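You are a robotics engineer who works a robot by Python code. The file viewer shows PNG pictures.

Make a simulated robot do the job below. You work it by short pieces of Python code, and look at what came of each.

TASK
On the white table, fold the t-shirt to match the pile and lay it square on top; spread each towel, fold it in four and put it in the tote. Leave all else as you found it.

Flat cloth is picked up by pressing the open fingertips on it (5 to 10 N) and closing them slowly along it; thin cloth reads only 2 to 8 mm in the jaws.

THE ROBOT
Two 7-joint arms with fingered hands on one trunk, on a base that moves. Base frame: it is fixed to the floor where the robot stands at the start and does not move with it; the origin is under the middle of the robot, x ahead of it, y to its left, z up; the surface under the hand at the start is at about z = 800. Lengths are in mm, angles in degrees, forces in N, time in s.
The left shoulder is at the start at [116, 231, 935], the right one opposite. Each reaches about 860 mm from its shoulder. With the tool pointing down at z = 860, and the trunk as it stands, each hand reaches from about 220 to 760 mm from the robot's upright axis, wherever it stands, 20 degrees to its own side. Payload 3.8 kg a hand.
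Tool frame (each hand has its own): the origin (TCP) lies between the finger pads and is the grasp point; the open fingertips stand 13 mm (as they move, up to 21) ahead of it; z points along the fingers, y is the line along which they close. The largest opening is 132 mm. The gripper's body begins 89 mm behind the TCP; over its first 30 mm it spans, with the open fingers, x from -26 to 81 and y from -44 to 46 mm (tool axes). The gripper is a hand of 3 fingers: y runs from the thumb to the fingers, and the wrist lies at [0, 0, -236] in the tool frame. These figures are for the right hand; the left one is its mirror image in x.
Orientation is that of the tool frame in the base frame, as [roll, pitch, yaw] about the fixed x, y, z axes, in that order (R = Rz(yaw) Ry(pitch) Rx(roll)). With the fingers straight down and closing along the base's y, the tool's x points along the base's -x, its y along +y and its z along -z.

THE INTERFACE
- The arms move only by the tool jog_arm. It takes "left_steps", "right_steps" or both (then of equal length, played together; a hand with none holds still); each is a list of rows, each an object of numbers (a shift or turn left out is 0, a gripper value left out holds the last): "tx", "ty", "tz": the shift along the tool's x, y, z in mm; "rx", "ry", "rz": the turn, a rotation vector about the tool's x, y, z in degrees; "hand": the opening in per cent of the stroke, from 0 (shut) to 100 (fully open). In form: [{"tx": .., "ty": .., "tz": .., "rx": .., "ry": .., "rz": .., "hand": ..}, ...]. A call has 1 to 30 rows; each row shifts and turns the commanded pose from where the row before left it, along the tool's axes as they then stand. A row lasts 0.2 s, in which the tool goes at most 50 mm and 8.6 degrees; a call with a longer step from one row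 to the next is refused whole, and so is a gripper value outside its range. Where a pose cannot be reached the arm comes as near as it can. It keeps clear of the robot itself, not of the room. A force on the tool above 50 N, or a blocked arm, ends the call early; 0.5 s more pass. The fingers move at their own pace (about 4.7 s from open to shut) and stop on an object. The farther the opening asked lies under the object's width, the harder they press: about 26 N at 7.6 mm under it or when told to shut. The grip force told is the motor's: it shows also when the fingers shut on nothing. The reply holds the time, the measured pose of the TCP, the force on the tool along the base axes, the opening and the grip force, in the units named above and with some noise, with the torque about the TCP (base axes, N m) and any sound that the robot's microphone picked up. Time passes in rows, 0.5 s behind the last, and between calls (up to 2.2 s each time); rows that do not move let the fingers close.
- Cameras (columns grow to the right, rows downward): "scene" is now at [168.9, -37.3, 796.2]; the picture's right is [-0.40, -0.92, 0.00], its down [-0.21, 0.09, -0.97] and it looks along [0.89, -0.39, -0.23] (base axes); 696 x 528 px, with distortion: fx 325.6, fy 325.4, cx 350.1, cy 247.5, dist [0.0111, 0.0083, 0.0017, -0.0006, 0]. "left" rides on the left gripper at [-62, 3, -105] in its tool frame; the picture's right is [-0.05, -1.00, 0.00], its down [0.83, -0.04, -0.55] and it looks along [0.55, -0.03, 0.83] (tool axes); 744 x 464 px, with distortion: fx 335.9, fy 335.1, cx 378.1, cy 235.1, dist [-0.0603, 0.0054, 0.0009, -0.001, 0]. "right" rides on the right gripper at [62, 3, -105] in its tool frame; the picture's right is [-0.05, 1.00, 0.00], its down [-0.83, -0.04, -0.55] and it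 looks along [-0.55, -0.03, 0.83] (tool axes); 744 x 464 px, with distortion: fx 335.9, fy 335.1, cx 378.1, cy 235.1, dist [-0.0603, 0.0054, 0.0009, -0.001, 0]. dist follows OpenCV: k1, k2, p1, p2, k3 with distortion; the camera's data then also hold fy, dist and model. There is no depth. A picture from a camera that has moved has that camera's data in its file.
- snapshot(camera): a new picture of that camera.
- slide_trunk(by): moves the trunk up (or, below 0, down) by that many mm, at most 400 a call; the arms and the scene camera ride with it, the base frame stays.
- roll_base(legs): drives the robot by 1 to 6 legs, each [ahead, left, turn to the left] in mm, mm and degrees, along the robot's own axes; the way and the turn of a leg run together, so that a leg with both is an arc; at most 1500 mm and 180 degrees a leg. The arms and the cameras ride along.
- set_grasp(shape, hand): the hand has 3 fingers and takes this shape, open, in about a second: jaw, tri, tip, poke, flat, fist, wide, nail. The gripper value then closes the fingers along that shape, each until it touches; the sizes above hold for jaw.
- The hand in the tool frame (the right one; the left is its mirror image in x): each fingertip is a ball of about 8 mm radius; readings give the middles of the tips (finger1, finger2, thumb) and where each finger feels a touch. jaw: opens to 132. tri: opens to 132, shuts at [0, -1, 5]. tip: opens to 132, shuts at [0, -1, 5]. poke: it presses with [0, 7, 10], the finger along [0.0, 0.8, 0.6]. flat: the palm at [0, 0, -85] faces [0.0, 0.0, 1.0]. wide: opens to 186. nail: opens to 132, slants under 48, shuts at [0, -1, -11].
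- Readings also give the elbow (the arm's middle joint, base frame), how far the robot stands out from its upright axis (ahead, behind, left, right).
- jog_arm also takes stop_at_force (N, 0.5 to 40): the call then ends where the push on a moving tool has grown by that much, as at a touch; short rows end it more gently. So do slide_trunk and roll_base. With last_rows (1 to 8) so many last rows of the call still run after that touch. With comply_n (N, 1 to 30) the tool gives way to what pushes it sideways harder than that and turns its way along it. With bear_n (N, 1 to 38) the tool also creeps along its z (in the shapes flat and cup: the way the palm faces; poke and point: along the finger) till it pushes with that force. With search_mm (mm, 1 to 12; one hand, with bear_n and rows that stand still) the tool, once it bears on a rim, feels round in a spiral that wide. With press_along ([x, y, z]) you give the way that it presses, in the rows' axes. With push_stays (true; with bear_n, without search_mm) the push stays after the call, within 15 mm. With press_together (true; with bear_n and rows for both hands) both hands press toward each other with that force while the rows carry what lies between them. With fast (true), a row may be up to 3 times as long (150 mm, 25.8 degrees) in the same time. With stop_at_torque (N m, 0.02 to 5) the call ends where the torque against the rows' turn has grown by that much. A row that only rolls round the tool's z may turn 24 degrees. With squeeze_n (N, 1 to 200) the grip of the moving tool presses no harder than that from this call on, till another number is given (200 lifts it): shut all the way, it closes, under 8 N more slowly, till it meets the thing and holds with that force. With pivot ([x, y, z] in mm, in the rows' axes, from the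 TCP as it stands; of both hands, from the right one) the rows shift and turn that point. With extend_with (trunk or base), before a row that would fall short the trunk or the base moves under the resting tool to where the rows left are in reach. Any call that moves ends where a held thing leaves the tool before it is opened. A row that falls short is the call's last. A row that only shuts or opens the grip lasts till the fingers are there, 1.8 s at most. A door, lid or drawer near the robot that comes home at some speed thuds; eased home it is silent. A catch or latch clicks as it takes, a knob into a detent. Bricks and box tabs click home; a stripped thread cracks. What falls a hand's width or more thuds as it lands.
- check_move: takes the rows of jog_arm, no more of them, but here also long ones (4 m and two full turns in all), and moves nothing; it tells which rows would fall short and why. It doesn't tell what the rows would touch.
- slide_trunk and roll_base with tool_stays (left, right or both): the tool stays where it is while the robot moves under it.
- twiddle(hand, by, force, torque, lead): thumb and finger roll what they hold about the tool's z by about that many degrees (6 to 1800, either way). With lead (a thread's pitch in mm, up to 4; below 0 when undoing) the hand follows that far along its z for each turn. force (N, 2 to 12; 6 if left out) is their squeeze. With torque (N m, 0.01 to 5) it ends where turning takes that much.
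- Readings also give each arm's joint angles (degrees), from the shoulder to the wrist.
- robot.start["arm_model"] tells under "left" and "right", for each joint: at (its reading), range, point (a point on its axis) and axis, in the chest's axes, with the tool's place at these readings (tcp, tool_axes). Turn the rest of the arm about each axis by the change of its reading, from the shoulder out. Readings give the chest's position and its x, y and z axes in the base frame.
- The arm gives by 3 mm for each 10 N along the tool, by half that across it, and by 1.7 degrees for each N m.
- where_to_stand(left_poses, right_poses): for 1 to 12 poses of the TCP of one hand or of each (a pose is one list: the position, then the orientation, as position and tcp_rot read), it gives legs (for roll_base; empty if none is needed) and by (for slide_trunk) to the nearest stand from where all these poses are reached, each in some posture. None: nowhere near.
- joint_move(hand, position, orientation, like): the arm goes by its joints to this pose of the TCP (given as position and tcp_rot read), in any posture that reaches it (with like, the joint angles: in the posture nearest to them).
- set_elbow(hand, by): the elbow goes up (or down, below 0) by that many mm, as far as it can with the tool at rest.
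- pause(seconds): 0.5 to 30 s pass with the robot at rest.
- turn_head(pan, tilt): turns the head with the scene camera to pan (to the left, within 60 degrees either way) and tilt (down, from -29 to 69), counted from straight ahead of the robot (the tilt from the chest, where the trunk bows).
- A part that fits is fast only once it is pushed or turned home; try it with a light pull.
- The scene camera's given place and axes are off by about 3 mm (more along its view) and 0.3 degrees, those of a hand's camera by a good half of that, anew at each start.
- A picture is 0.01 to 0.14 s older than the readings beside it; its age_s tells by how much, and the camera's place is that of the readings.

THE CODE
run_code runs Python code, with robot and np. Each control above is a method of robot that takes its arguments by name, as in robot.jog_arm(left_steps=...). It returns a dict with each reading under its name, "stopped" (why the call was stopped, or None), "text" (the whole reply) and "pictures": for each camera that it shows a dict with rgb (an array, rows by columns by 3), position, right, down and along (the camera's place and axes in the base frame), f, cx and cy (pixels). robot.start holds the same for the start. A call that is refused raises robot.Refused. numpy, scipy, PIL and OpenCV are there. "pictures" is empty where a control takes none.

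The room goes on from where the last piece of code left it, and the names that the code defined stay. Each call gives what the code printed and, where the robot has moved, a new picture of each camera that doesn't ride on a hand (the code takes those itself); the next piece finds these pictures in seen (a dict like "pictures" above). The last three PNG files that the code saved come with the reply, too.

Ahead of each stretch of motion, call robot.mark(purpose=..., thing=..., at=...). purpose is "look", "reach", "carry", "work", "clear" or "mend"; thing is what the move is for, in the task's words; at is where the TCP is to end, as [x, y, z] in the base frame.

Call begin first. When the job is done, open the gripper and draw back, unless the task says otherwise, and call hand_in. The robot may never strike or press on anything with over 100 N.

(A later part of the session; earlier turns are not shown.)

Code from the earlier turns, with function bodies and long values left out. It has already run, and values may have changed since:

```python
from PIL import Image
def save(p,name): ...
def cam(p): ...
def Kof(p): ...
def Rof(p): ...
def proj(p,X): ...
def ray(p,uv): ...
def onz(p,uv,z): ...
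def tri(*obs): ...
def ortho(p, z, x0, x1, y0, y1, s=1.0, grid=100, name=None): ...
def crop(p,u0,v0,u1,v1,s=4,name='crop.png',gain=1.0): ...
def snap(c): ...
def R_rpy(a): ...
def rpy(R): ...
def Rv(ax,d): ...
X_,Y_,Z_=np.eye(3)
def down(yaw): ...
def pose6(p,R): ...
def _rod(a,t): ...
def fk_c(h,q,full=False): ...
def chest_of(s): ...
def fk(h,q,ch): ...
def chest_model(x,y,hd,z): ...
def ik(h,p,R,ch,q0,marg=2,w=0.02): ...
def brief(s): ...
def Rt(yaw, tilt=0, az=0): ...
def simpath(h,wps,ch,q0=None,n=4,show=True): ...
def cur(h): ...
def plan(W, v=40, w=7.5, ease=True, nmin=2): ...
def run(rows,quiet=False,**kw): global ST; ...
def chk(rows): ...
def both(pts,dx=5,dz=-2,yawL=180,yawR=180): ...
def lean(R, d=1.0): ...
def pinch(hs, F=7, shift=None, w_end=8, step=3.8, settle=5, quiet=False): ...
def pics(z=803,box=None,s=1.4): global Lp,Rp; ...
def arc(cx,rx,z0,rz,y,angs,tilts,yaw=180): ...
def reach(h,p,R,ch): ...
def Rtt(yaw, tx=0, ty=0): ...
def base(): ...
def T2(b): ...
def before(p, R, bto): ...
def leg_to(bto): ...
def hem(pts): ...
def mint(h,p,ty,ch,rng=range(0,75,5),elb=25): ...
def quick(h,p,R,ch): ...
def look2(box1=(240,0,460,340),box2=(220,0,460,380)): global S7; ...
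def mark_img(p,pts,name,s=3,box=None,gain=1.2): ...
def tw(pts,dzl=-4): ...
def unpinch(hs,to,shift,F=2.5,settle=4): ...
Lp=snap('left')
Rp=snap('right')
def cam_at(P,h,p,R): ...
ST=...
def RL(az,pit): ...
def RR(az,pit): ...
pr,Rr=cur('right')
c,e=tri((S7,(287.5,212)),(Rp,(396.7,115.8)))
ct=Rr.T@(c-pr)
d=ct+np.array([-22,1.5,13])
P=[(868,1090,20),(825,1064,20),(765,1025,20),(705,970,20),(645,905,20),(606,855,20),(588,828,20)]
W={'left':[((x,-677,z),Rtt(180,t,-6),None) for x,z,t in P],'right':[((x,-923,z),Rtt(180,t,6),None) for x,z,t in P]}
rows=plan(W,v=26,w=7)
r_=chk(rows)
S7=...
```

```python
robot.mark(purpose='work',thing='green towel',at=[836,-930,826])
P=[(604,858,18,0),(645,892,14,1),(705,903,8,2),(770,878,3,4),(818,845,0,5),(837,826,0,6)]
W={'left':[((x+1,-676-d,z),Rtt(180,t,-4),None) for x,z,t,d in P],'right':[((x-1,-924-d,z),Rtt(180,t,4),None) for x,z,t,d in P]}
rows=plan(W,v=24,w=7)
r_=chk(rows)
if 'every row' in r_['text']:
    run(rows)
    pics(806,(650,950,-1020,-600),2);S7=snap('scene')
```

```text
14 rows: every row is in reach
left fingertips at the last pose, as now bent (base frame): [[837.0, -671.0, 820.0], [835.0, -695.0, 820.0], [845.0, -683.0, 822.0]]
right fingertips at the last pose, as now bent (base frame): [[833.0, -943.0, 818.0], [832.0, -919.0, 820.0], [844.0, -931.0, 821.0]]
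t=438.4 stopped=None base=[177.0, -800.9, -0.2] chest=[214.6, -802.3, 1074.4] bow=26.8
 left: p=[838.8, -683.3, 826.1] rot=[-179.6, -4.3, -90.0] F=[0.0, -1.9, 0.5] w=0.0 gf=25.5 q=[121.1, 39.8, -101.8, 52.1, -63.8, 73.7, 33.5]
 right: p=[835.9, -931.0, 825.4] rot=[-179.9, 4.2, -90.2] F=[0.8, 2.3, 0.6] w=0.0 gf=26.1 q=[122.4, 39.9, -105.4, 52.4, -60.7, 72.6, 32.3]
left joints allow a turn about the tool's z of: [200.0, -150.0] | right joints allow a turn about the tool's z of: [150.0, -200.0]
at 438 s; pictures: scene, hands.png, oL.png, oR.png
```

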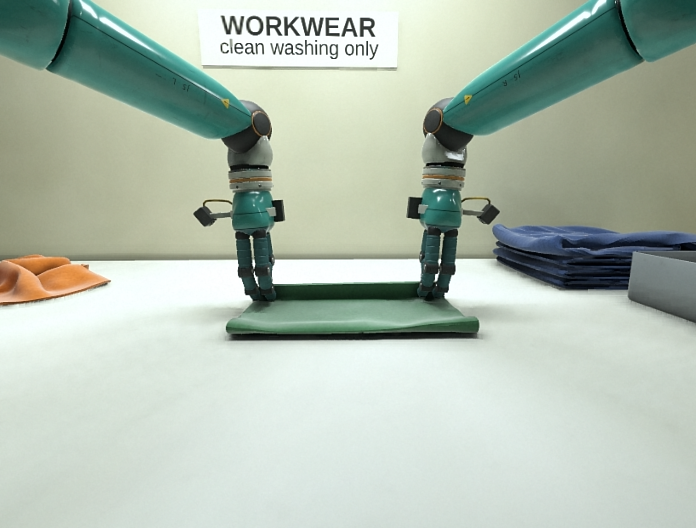

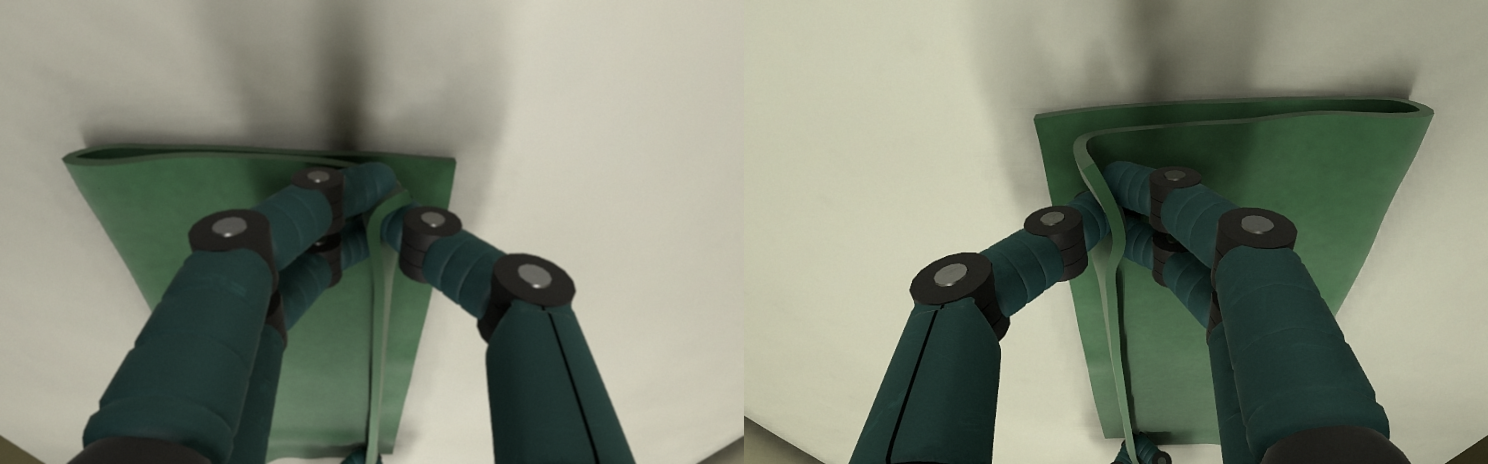

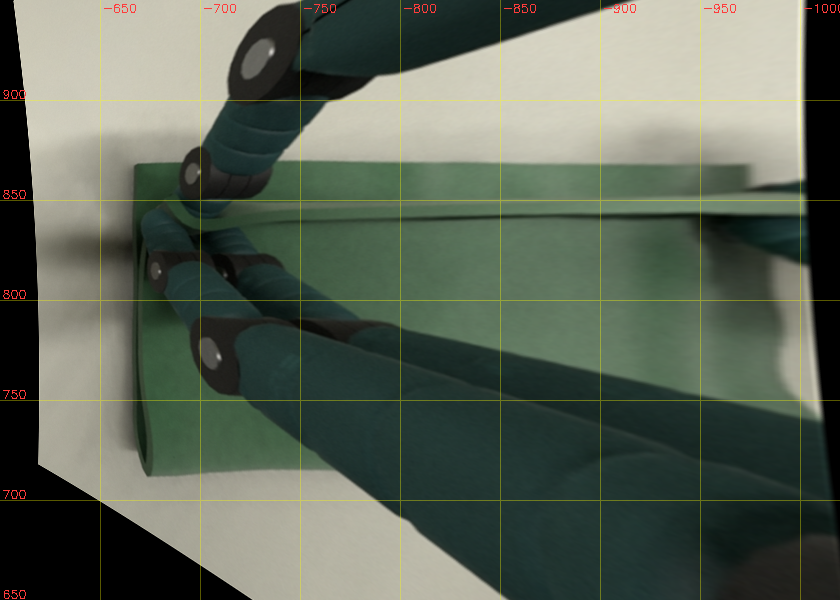

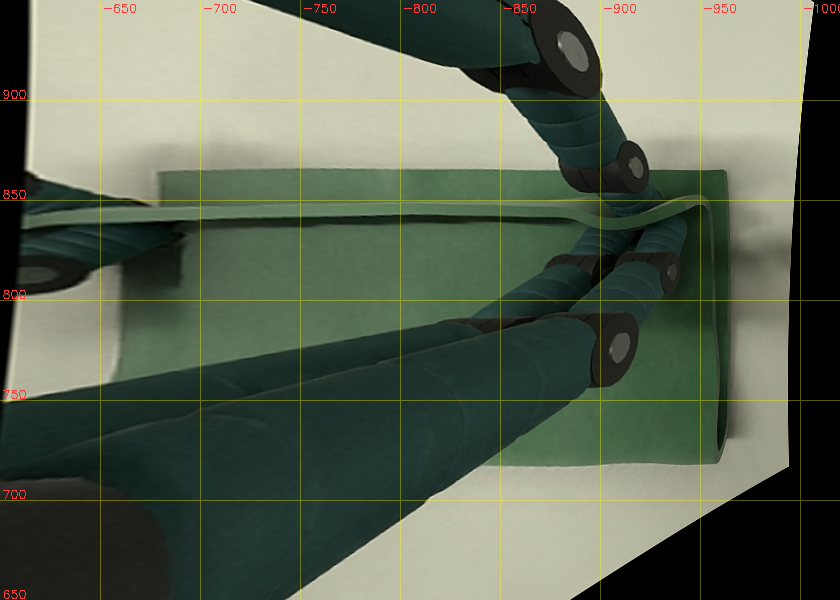

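```python
robot.mark(purpose='clear',thing='green towel',at=[790,-560,960])
rel=[{'hand':8,'ty':-3,'tz':1},{'hand':13,'ty':-3.3,'tz':1},{'hand':18,'ty':-3.3},{'hand':22,'ty':-3},{'ty':-7},{'ty':-6,'tz':-4}]
run({'left':rel,'right':[dict(r) for r in rel]})
pl,Rl=cur('left');pr,Rr=cur('right')
W={'left':[(pl+[-2,2,25],Rl,None),((830,-630,900),Rtt(178,4,-8),None),((770,-540,960),Rtt(170,8,-12),None)],
   'right':[(pr+[-2,0,25],Rr,None),((830,-885,885),Rtt(145,0,2),36),((792,-816,895),lean(Rt(90),.7),None)]}
rows=plan(W,v=35,w=8)
r_=chk(rows)
if 'every row' in r_['text']:
    run(rows)
    pics(808,(650,950,-1020,-600),2);S7=snap('scene')
```

```text
t=440.1 stopped=None base=[177.1, -800.9, -0.2] chest=[214.8, -802.4, 1074.4] bow=26.8
 left: p=[864.6, -682.9, 828.8] rot=[-179.6, -4.3, -90.1] F=[0.0, -0.7, -0.3] w=29.4 gf=0.0 q=[119.4, 32.7, -100.4, 35.6, -62.6, 78.3, 25.3]
 right: p=[862.1, -931.6, 827.2] rot=[-180.0, 4.2, -90.2] F=[0.9, 1.1, 1.0] w=28.3 gf=0.0 q=[120.1, 32.8, -103.8, 35.9, -59.4, 77.6, 24.3]
left joints allow a turn about the tool's z of: [200.0, -150.0] | right joints allow a turn about the tool's z of: [150.0, -200.0]
13 rows: every row is in reach
left fingertips at the last pose, as now bent (base frame): [[751.0, -526.0, 949.0], [747.0, -550.0, 953.0], [795.0, -544.0, 960.0]]
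right fingertips at the last pose, as now bent (base frame): [[780.0, -794.0, 890.0], [804.0, -794.0, 890.0], [792.0, -840.0, 891.0]]
t=443.2 stopped=None base=[177.1, -800.9, -0.2] chest=[214.2, -802.4, 1077.2] bow=26.5
 left: p=[770.3, -539.8, 960.1] rot=[-170.5, -10.1, -99.9] F=[0.2, -0.6, -0.3] w=29.4 gf=0.0 q=[130.6, 77.5, -98.5, 86.1, -64.4, 74.0, 23.6]
 right: p=[791.5, -815.5, 895.0] rot=[179.5, -0.2, -179.9] F=[0.9, 0.9, 0.7] w=47.0 gf=0.0 q=[136.5, 28.0, -115.2, 54.8, -49.5, 74.8, 133.4]
left joints allow a turn about the tool's z of: [200.0, -160.0] | right joints allow a turn about the tool's z of: [50.0, -310.0]
at 443 s; pictures: scene, hands.png, oL.png, oR.png
```

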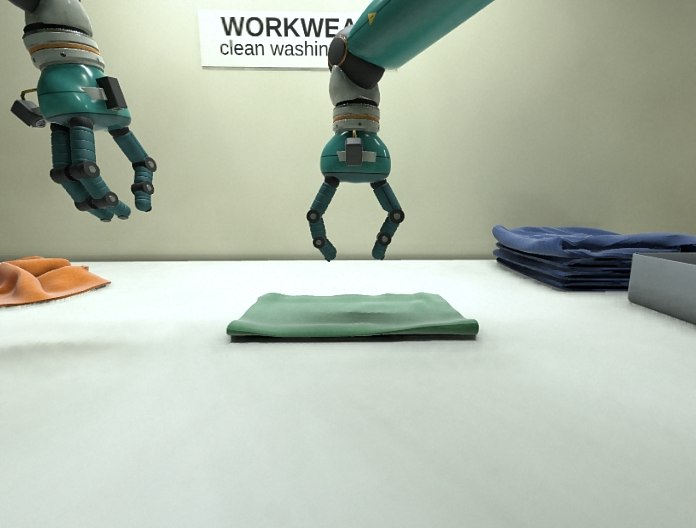

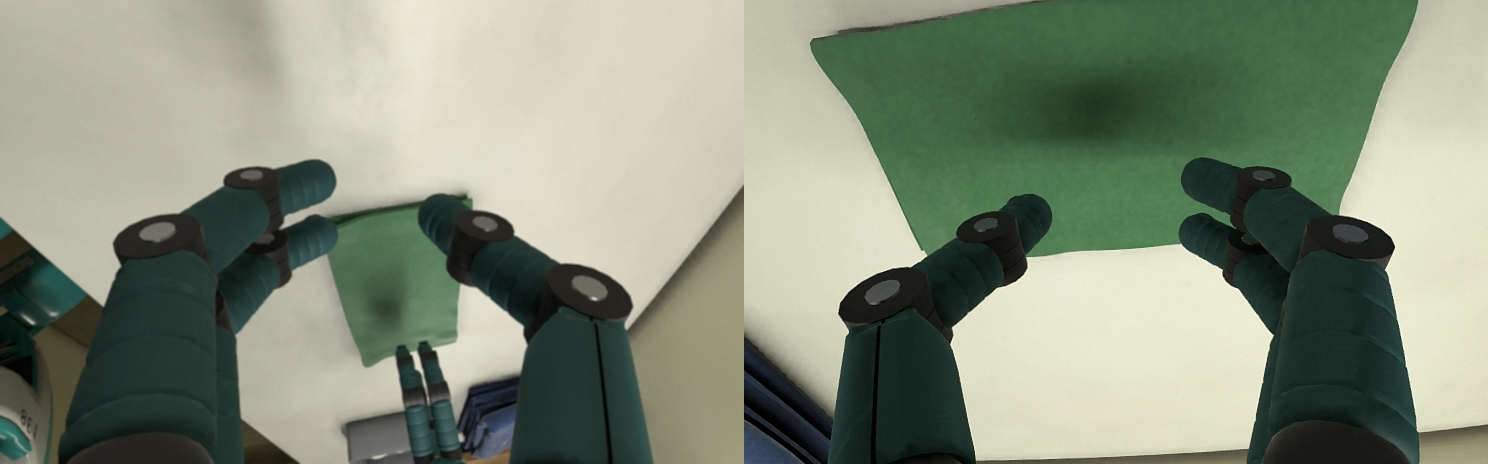

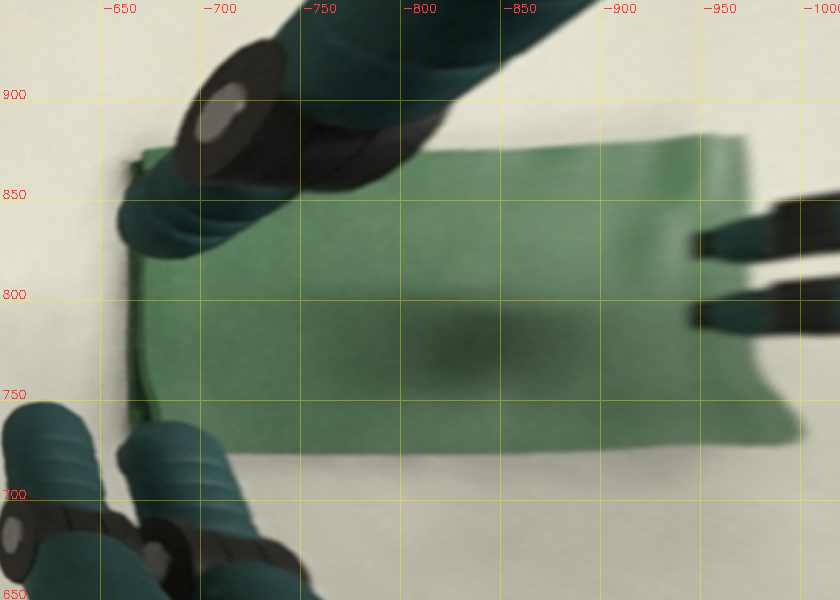

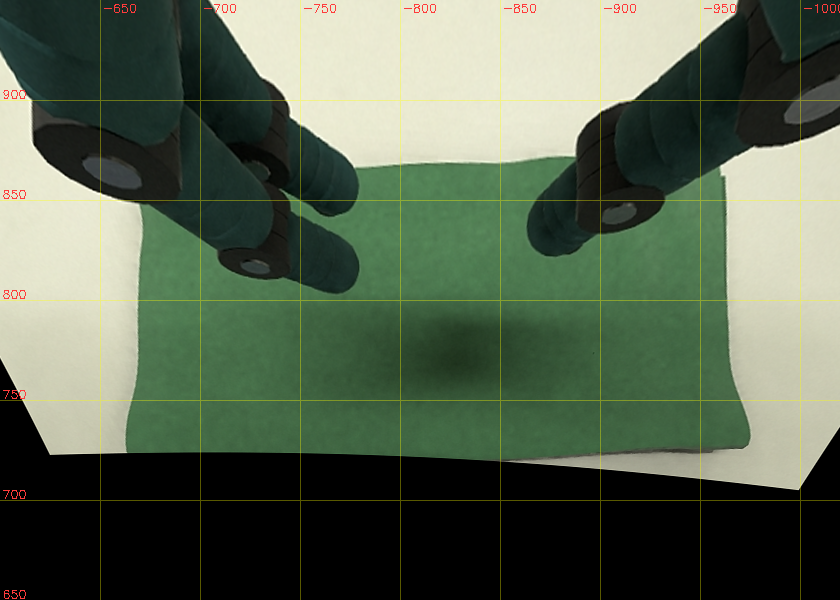

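```python
robot.mark(purpose='reach',thing='green towel',at=[796,-815.5,822])
rows=plan({'right':[((796,-815.5,850),lean(Rt(90),.7),None),((796,-815.5,828),None,None)]},v=25)
run(rows,quiet=True)
robot.mark(purpose='work',thing='green towel',at=[796,-815.5,818])
pinch(['right'],F=8,w_end=14)
pics(808,(650,950,-1020,-600),2);S7=snap('scene')
```

```text
pressed [([796.8, -815.6, 815.6], [0.4, 0.4, 6.2], [-0.13, 0.15, 0.05])]
t=451.0 stopped=None base=[177.1, -800.9, -0.2] chest=[213.4, -802.3, 1077.1] bow=26.4
 left: p=[770.2, -540.0, 960.5] rot=[-170.5, -10.1, -99.8] F=[0.3, -1.0, -0.2] w=29.4 gf=0.0 q=[130.6, 77.4, -98.4, 85.9, -64.4, 74.1, 23.6]
 right: p=[797.3, -815.0, 814.4] rot=[179.3, 0.2, 179.9] F=[0.8, 1.2, 7.9] w=13.4 gf=25.9 q=[129.0, 24.9, -116.5, 52.8, -52.3, 67.8, 133.6]
right joints allow a turn about the tool's z of: [40.0, -310.0]
at 451 s; pictures: scene, hands.png, oL.png, oR.png
```

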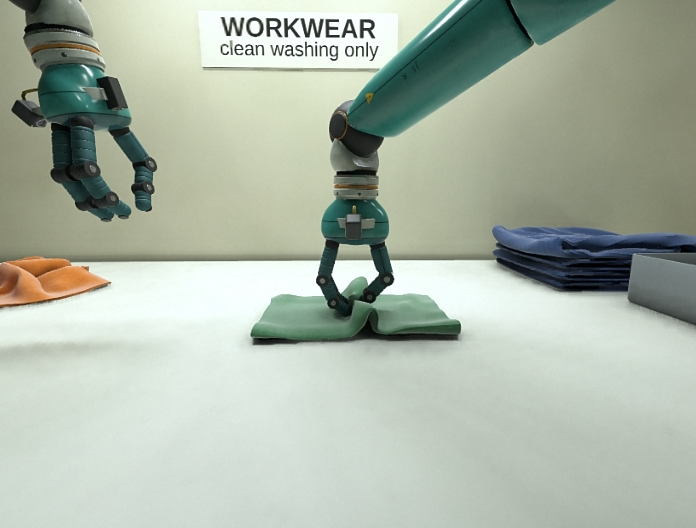

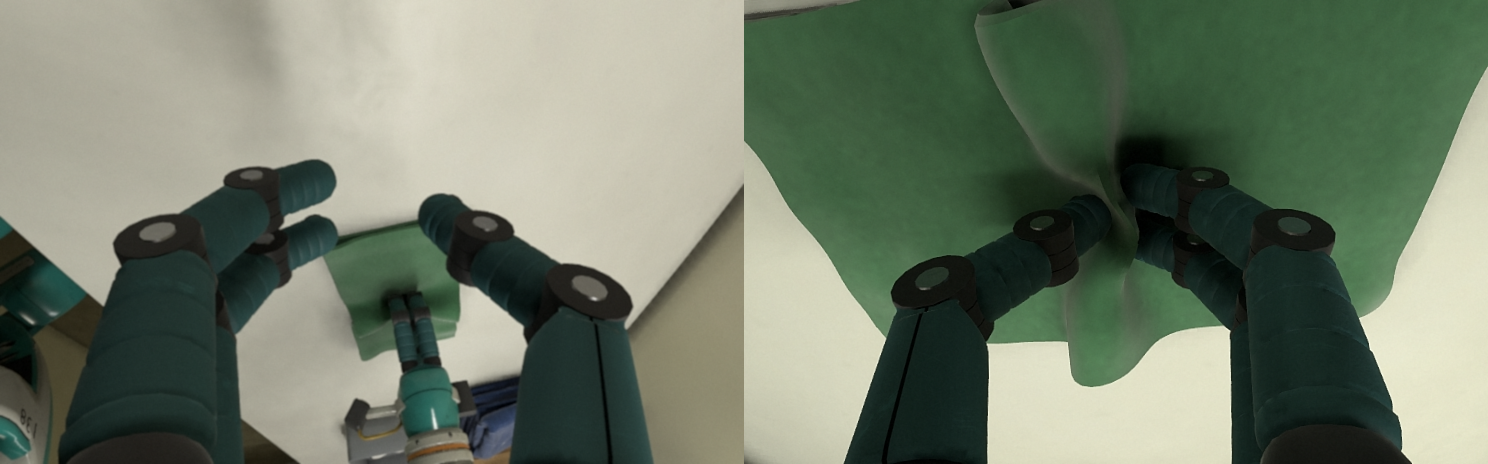

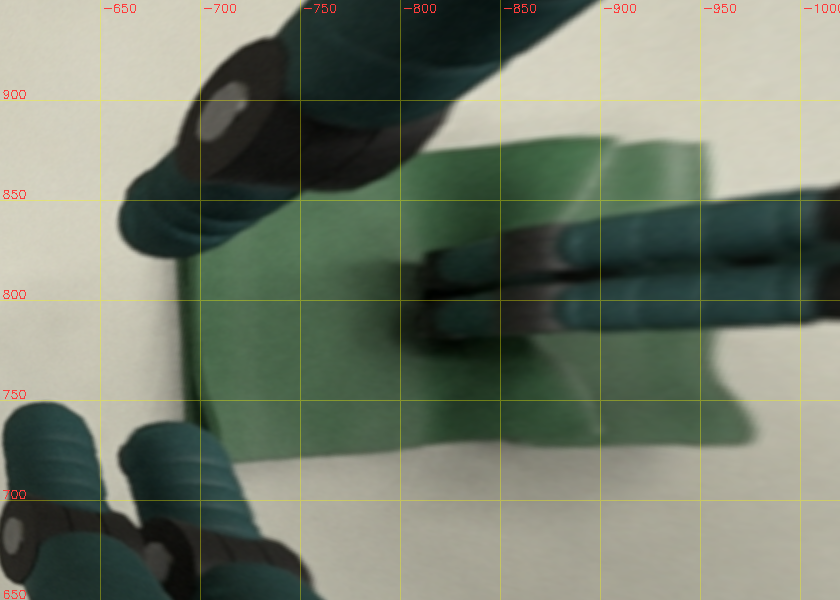

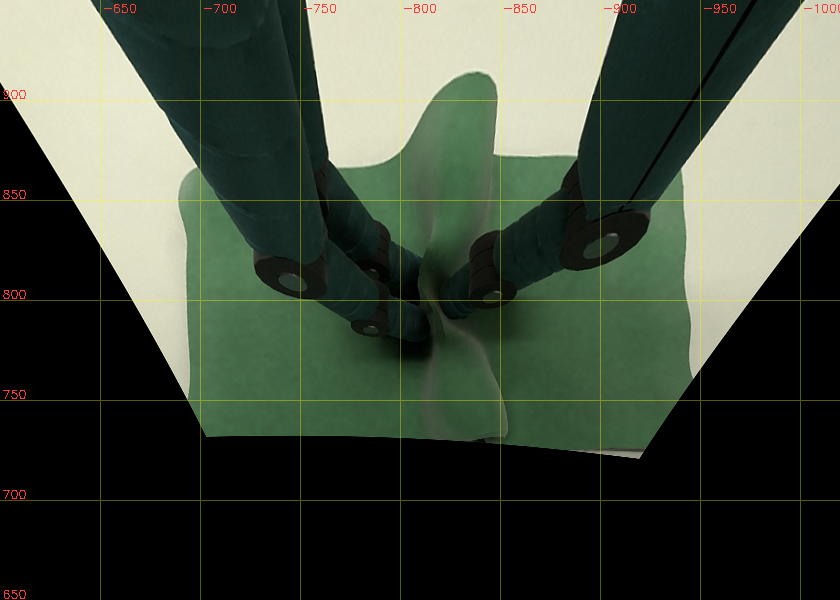

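```python
robot.mark(purpose='carry',thing='green towel',at=[764,-1565,1050])
bto=(185,-1330,0)
pr,Rr=cur('right')
pe,Re=before((764,-1565,1050),Rt(90),bto)
rows=plan({'right':[(pr+[0,0,40],Rr,None),(pr+[-3,-3,150],Rt(90),None),((780,-880,1035),None,None),(pe,Re,None)]},v=35)
r_=chk(rows)
if 'every row' in r_['text']:
    run(rows)
    print(ST['right_grip_width'])
    if ST['right_grip_width']>5:
        ST=robot.roll_base(legs=[leg_to(bto)]);brief(ST)
    pics(804,(620,920,-1680,-1220),1.8);S7=snap('scene')
```

```text
13 rows: every row is in reach
right fingertips at the last pose, as now bent (base frame): [[743.0, -1028.0, 1043.0], [767.0, -1029.0, 1043.0], [755.0, -1049.0, 1045.0]]
t=454.0 stopped=None base=[177.1, -800.9, -0.2] chest=[214.2, -802.5, 1077.2] bow=26.5
 left: p=[770.6, -540.3, 960.5] rot=[-170.6, -10.1, -99.8] F=[0.1, -0.8, -0.4] w=29.4 gf=0.1 q=[130.6, 77.4, -98.4, 85.9, -64.4, 74.1, 23.7]
 right: p=[755.2, -1038.9, 1046.0] rot=[-179.9, -0.3, -179.9] F=[0.8, 0.5, 0.0] w=10.7 gf=25.9 q=[150.7, 62.3, -116.5, 73.0, -53.6, 89.1, 121.4]
right joints allow a turn about the tool's z of: [60.0, -300.0]
10.7
t=459.5 stopped=None base=[178.1, -1325.1, -0.4] chest=[221.0, -1324.5, 1077.1] bow=26.5
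 left: p=[776.7, -1061.0, 960.6] rot=[-170.6, -10.1, -99.6] F=[0.3, -0.8, -0.2] w=29.4 gf=0.0 q=[130.6, 77.4, -98.4, 85.9, -64.4, 74.1, 23.7]
 right: p=[763.1, -1559.0, 1045.9] rot=[-179.8, -0.3, -179.7] F=[0.7, 0.8, 0.1] w=10.7 gf=26.3 q=[150.7, 62.2, -116.5, 72.9, -53.6, 89.1, 121.5]
at 462 s; pictures: scene, hands.png, oL.png, oR.png
```

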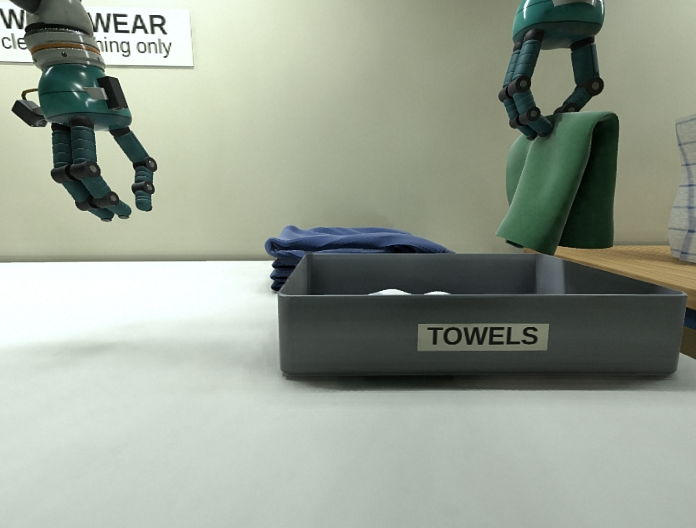

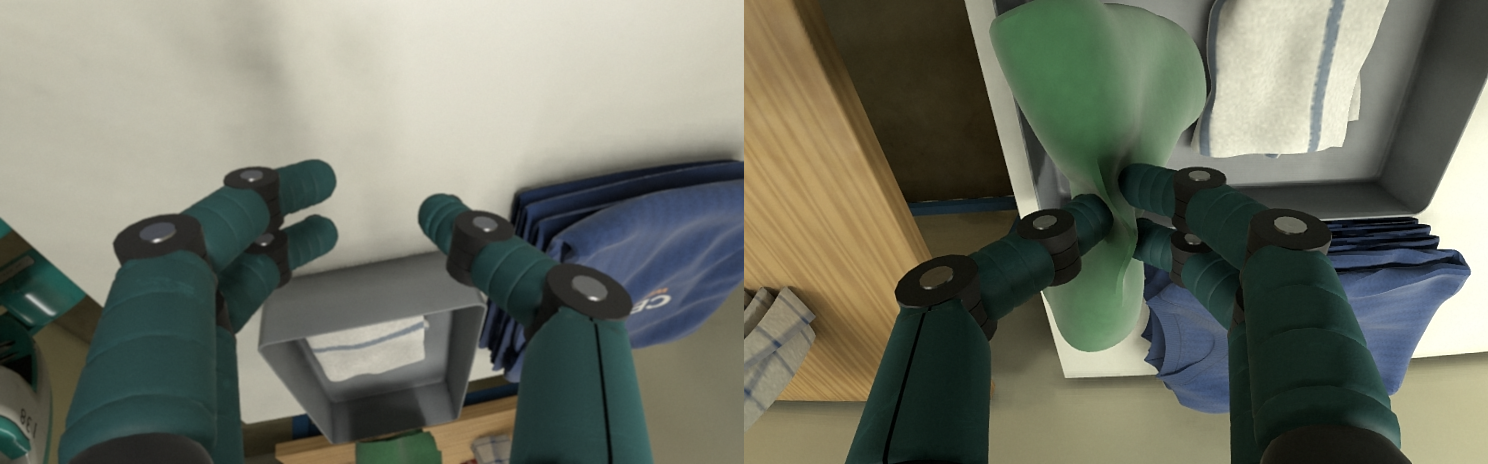

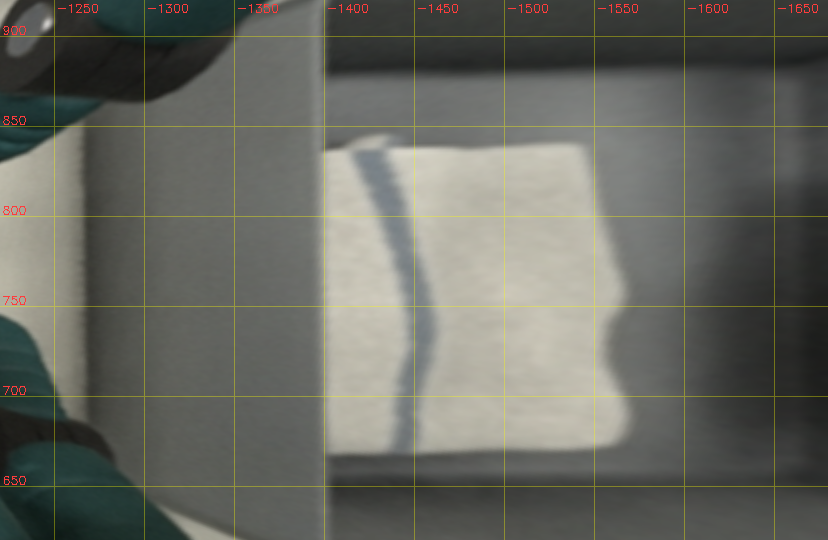

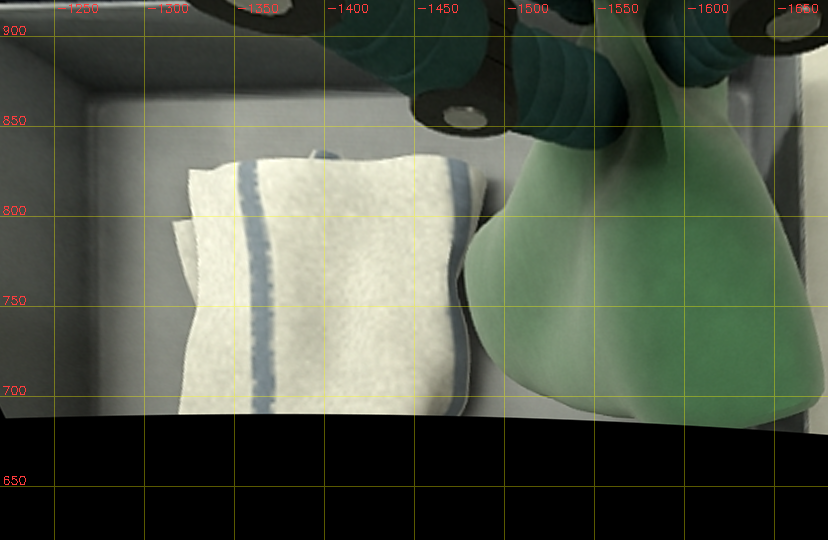

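```python
robot.mark(purpose='carry',thing='green towel',at=[764,-1506,836])
P=[(-1588,1015,0),(-1600,975,0),(-1610,950,0),(-1572,936,-6),(-1528,920,-14),(-1498,890,-22),(-1497,858,-26),(-1506,836,-28)]
rows=plan({'right':[((763,y,z),Rtt(90,0,t),None) for y,z,t in P]},v=20,w=6)
r_=chk(rows)
if 'every row' in r_['text']:
    run(rows)
    pics(812,(620,920,-1680,-1220),1.8);S7=snap('scene')
```

```text
17 rows: every row is in reach
right fingertips at the last pose, as now bent (base frame): [[751.0, -1499.0, 829.0], [775.0, -1500.0, 829.0], [763.0, -1515.0, 838.0]]
t=466.2 stopped=None base=[178.1, -1325.3, -0.4] chest=[220.9, -1325.1, 1077.0] bow=26.5
 left: p=[776.6, -1061.5, 960.6] rot=[-170.5, -10.1, -99.6] F=[0.0, -0.6, -0.3] w=29.4 gf=0.1 q=[130.7, 77.4, -98.4, 85.9, -64.4, 74.1, 23.7]
 right: p=[763.5, -1505.5, 837.0] rot=[-151.9, 0.1, 179.9] F=[0.7, 1.0, 1.3] w=8.6 gf=25.7 q=[136.4, 35.5, -126.5, 75.9, -69.3, 78.6, 145.3]
right joints allow a turn about the tool's z of: [30.0, -320.0]
at 466 s; pictures: scene, hands.png, oL.png, oR.png
```

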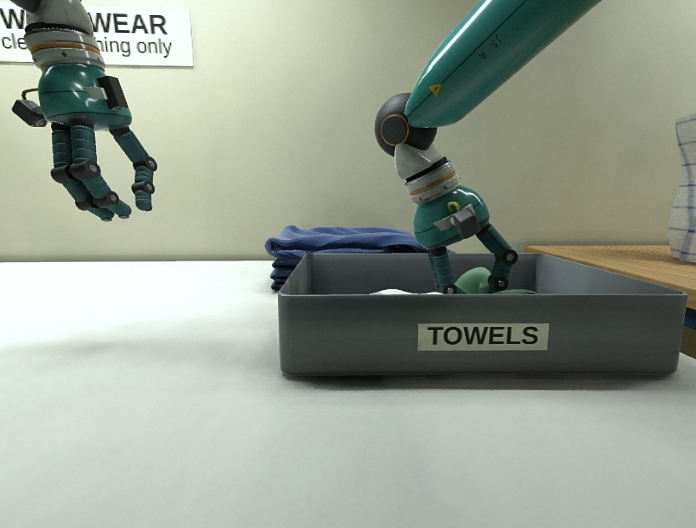

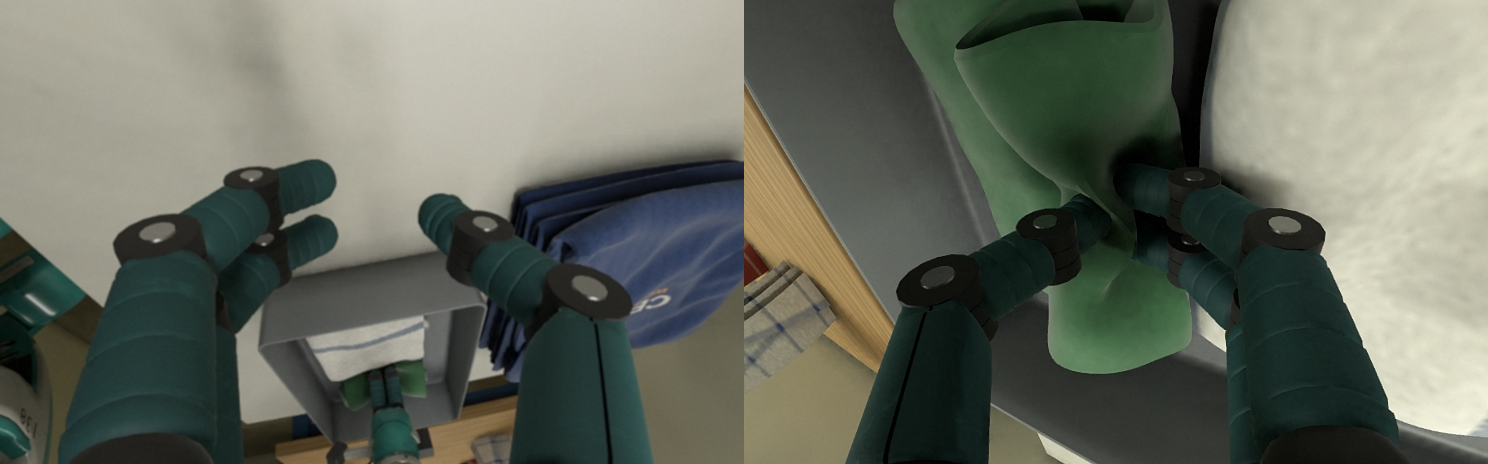

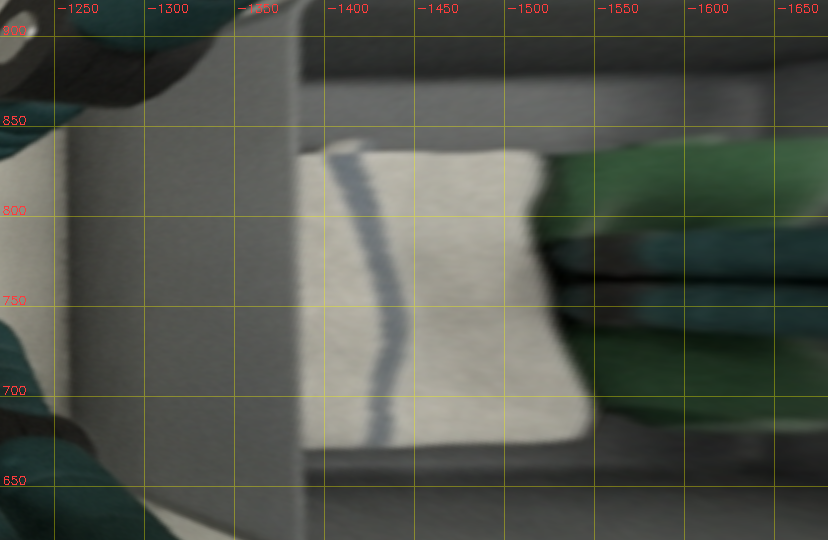

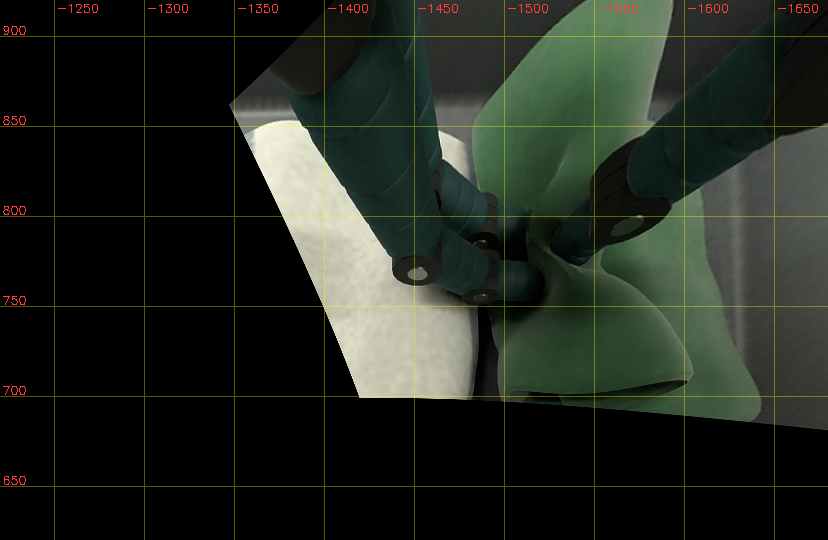

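```python
robot.mark(purpose='clear',thing='green towel',at=[740,-1500,990])
pr,Rr=cur('right')
rows=plan({'right':[(pr+[0,14,7],Rr,None),(pr+[0,36,18],Rr,None),(pr+[0,48,55],Rtt(90,0,-22),None),((745,-1480,950),Rtt(100,0,-12),None),((720,-1520,1010),Rtt(125,0,0),None)]},v=22,w=7)
rows['right']=[{'hand':14,'ty':-2},{'hand':22,'ty':-3},{'hand':24,'ty':-1}]+rows['right']
r_=chk(rows)
if 'every row' in r_['text']:
    run(rows)
    pics(815,(620,920,-1680,-1220),1.8);S7=snap('scene')
```

```text
15 rows: every row is in reach
right fingertips at the last pose, as now bent (base frame): [[706.0, -1528.0, 1009.0], [725.0, -1513.0, 1009.0], [726.0, -1535.0, 1010.0]]
t=469.7 stopped=None base=[178.1, -1325.4, -0.4] chest=[221.0, -1325.3, 1077.1] bow=26.5
 left: p=[776.7, -1061.5, 960.5] rot=[-170.6, -10.1, -99.6] F=[0.1, -0.6, -0.1] w=29.4 gf=0.0 q=[130.6, 77.4, -98.4, 85.9, -64.4, 74.1, 23.7]
 right: p=[719.9, -1526.6, 1011.7] rot=[179.7, 0.1, -144.9] F=[0.6, 1.0, 0.5] w=30.2 gf=0.1 q=[148.3, 66.9, -110.4, 89.6, -58.2, 84.5, 99.6]
right joints allow a turn about the tool's z of: [80.0, -280.0]
at 470 s; pictures: scene, hands.png, oL.png, oR.png
```

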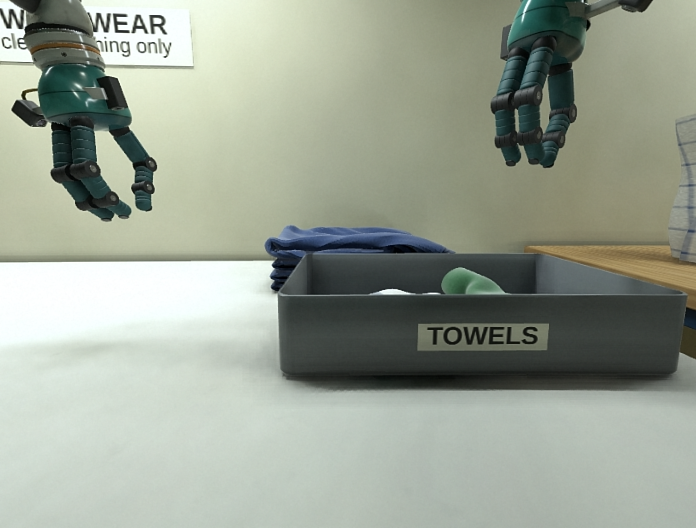

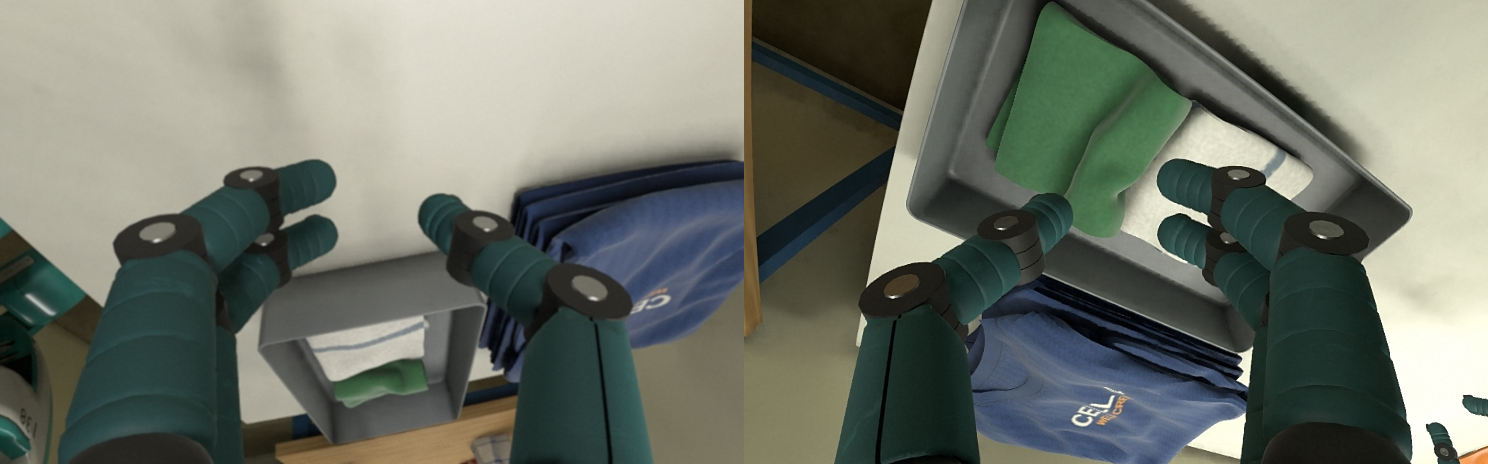

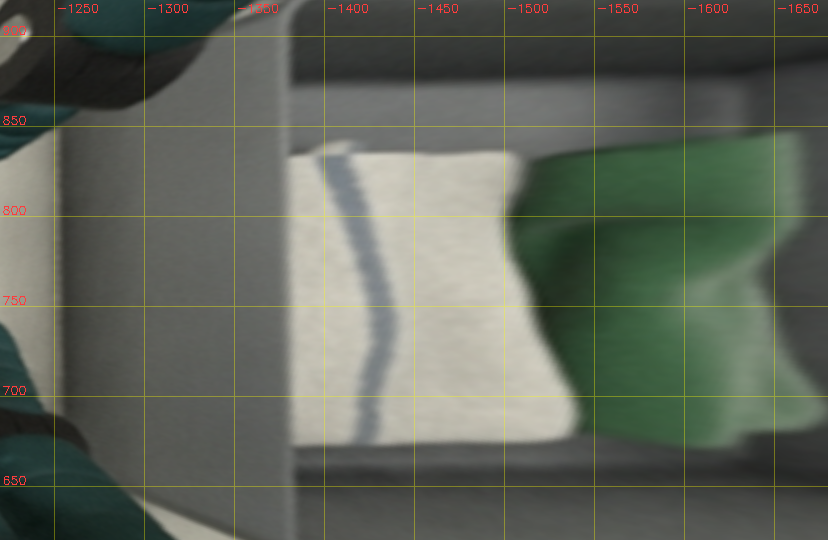

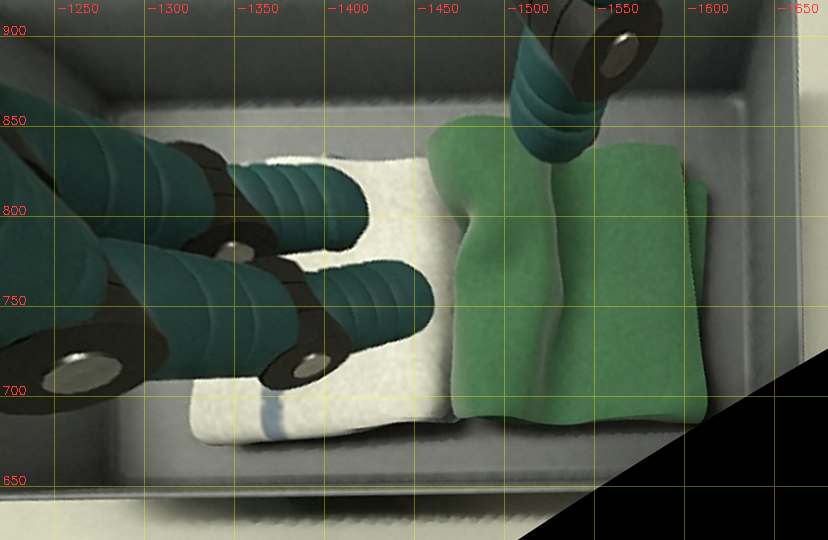

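```python
robot.mark(purpose='work',thing='striped towel',at=[757,-1380,828])
rows=plan({'right':[((745,-1440,930),Rt(135),None),((757,-1418,880),Rt(140),None),((757,-1418,846),None,None)]},v=32)
r_=chk(rows)
run(rows,quiet=True)
run({'right':[{}]*5},bear_n=3.5)
pr,Rr=cur('right');d=Rr.T@np.array([0,8,0.])
run({'right':[{'tx':float(d[0]),'ty':float(d[1])} for i in range(5)]},bear_n=3.5)
pr,Rr=cur('right')
robot.mark(purpose='clear',thing='striped towel',at=[730,-1450,990])
rows=plan({'right':[(pr+[0,0,40],Rr,None),((745,-1410,940),None,None),((730,-1450,990),None,None)]},v=35)
run(rows)
pics(815,(620,920,-1680,-1220),1.8);S7=snap('scene')
```

```text
8 rows: every row is in reach
right fingertips at the last pose, as now bent (base frame): [[731.0, -1413.0, 841.0], [746.0, -1394.0, 840.0], [776.0, -1434.0, 842.0]]
t=473.1 stopped=None base=[178.1, -1325.4, -0.4] chest=[220.9, -1325.3, 1077.2] bow=26.5
 left: p=[776.6, -1061.6, 960.6] rot=[-170.6, -10.1, -99.6] F=[0.2, -0.7, -0.3] w=29.4 gf=0.1 q=[130.6, 77.4, -98.4, 85.9, -64.4, 74.1, 23.7]
 right: p=[756.2, -1418.6, 839.6] rot=[180.0, -0.3, -130.1] F=[0.7, 0.9, 0.6] w=30.2 gf=0.2 q=[130.9, 45.4, -110.5, 80.8, -65.0, 67.3, 93.7]
right joints allow a turn about the tool's z of: [100.0, -270.0]
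t=474.6 stopped=None base=[178.1, -1325.3, -0.4] chest=[220.9, -1325.4, 1077.2] bow=26.5
 left: p=[776.6, -1061.8, 960.6] rot=[-170.6, -10.1, -99.6] F=[0.1, -0.7, -0.4] w=29.4 gf=0.1 q=[130.6, 77.4, -98.4, 85.9, -64.4, 74.1, 23.7]
 right: p=[756.4, -1379.0, 834.2] rot=[-180.0, -0.4, -130.1] F=[0.9, 0.5, 0.8] w=31.5 gf=0.0 q=[130.4, 39.4, -109.3, 76.6, -64.4, 67.9, 95.8]
right joints allow a turn about the tool's z of: [90.0, -270.0]
t=476.5 stopped=None base=[178.1, -1325.3, -0.4] chest=[220.9, -1325.2, 1077.2] bow=26.5
 left: p=[776.6, -1061.4, 960.4] rot=[-170.6, -10.1, -99.6] F=[0.1, -0.5, -0.4] w=29.4 gf=0.0 q=[130.6, 77.4, -98.4, 85.9, -64.4, 74.1, 23.7]
 right: p=[729.3, -1449.7, 990.1] rot=[-179.9, -0.1, -130.0] F=[1.0, 1.1, 0.6] w=30.9 gf=0.2 q=[143.5, 56.3, -104.8, 85.9, -59.5, 82.8, 92.3]
right joints allow a turn about the tool's z of: [100.0, -270.0]
at 477 s; pictures: scene, hands.png, oL.png, oR.png
```

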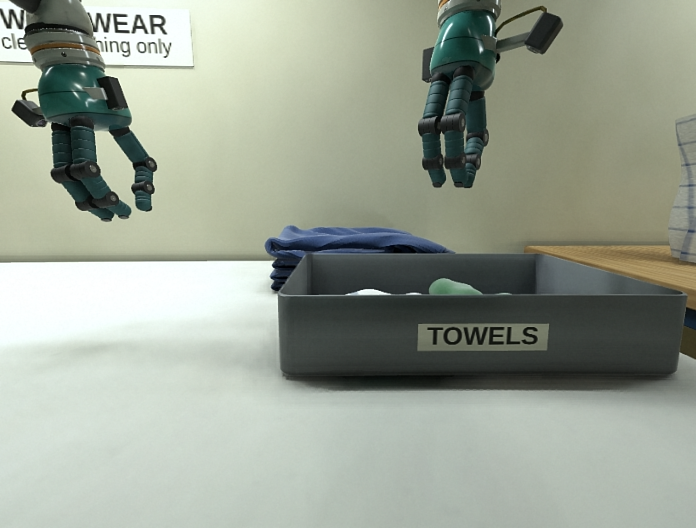

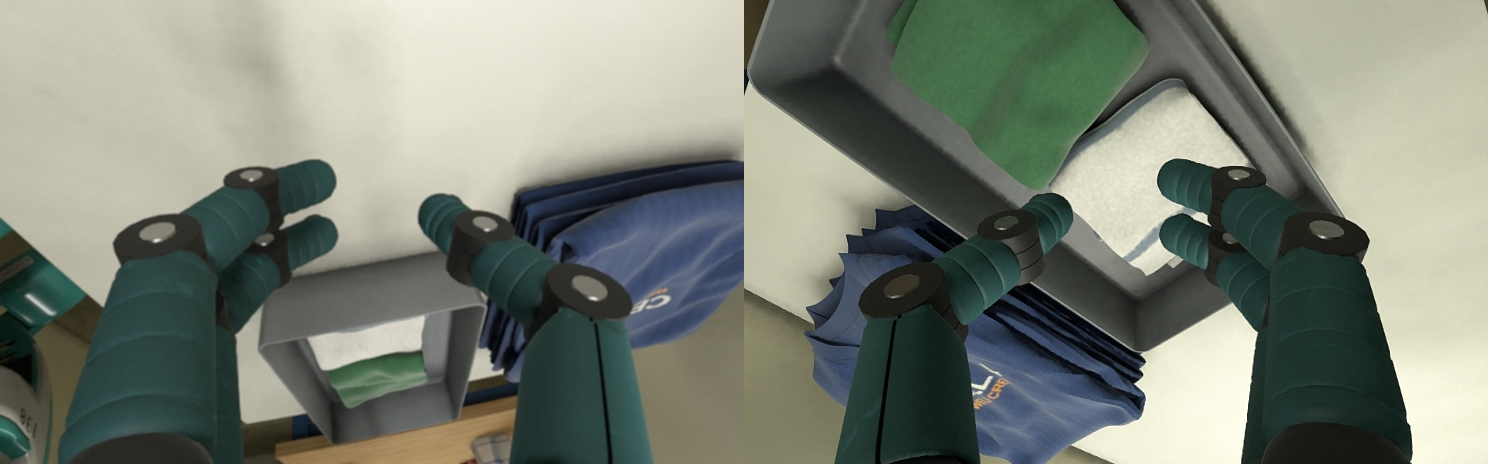

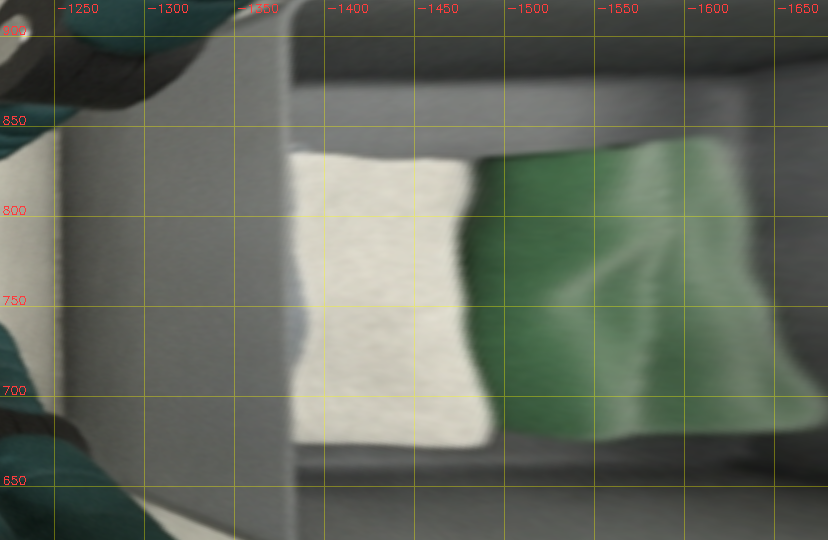

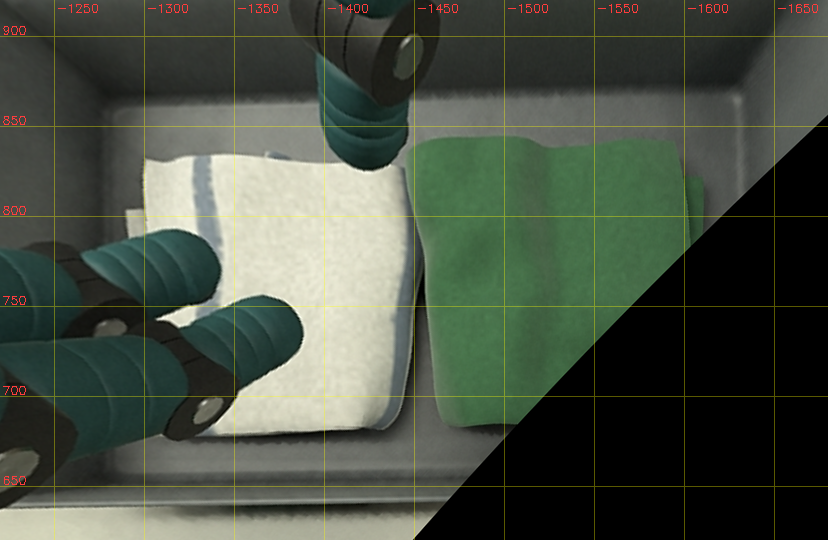

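```python
robot.mark(purpose='reach',thing='orange towel',at=[880,-360,990])
ST=robot.roll_base(legs=[leg_to((330,-235,0))]);brief(ST)
pics(810,(780,1150,-420,-50),2.4);S7=snap('scene')
```

```text
t=486.1 stopped=None base=[320.6, -233.9, 1.0] chest=[358.7, -234.4, 1076.9] bow=26.5
 left: p=[908.6, 41.2, 960.5] rot=[-170.6, -10.1, -98.4] F=[-0.1, -0.4, -0.4] w=29.4 gf=0.1 q=[130.6, 77.4, -98.4, 85.9, -64.4, 74.1, 23.7]
 right: p=[869.5, -347.8, 989.9] rot=[-179.9, -0.2, -128.8] F=[0.8, 1.2, 0.5] w=30.9 gf=0.1 q=[143.5, 56.2, -104.8, 85.8, -59.5, 82.9, 92.3]
at 486 s; pictures: scene, hands.png, oL.png, oR.png
```

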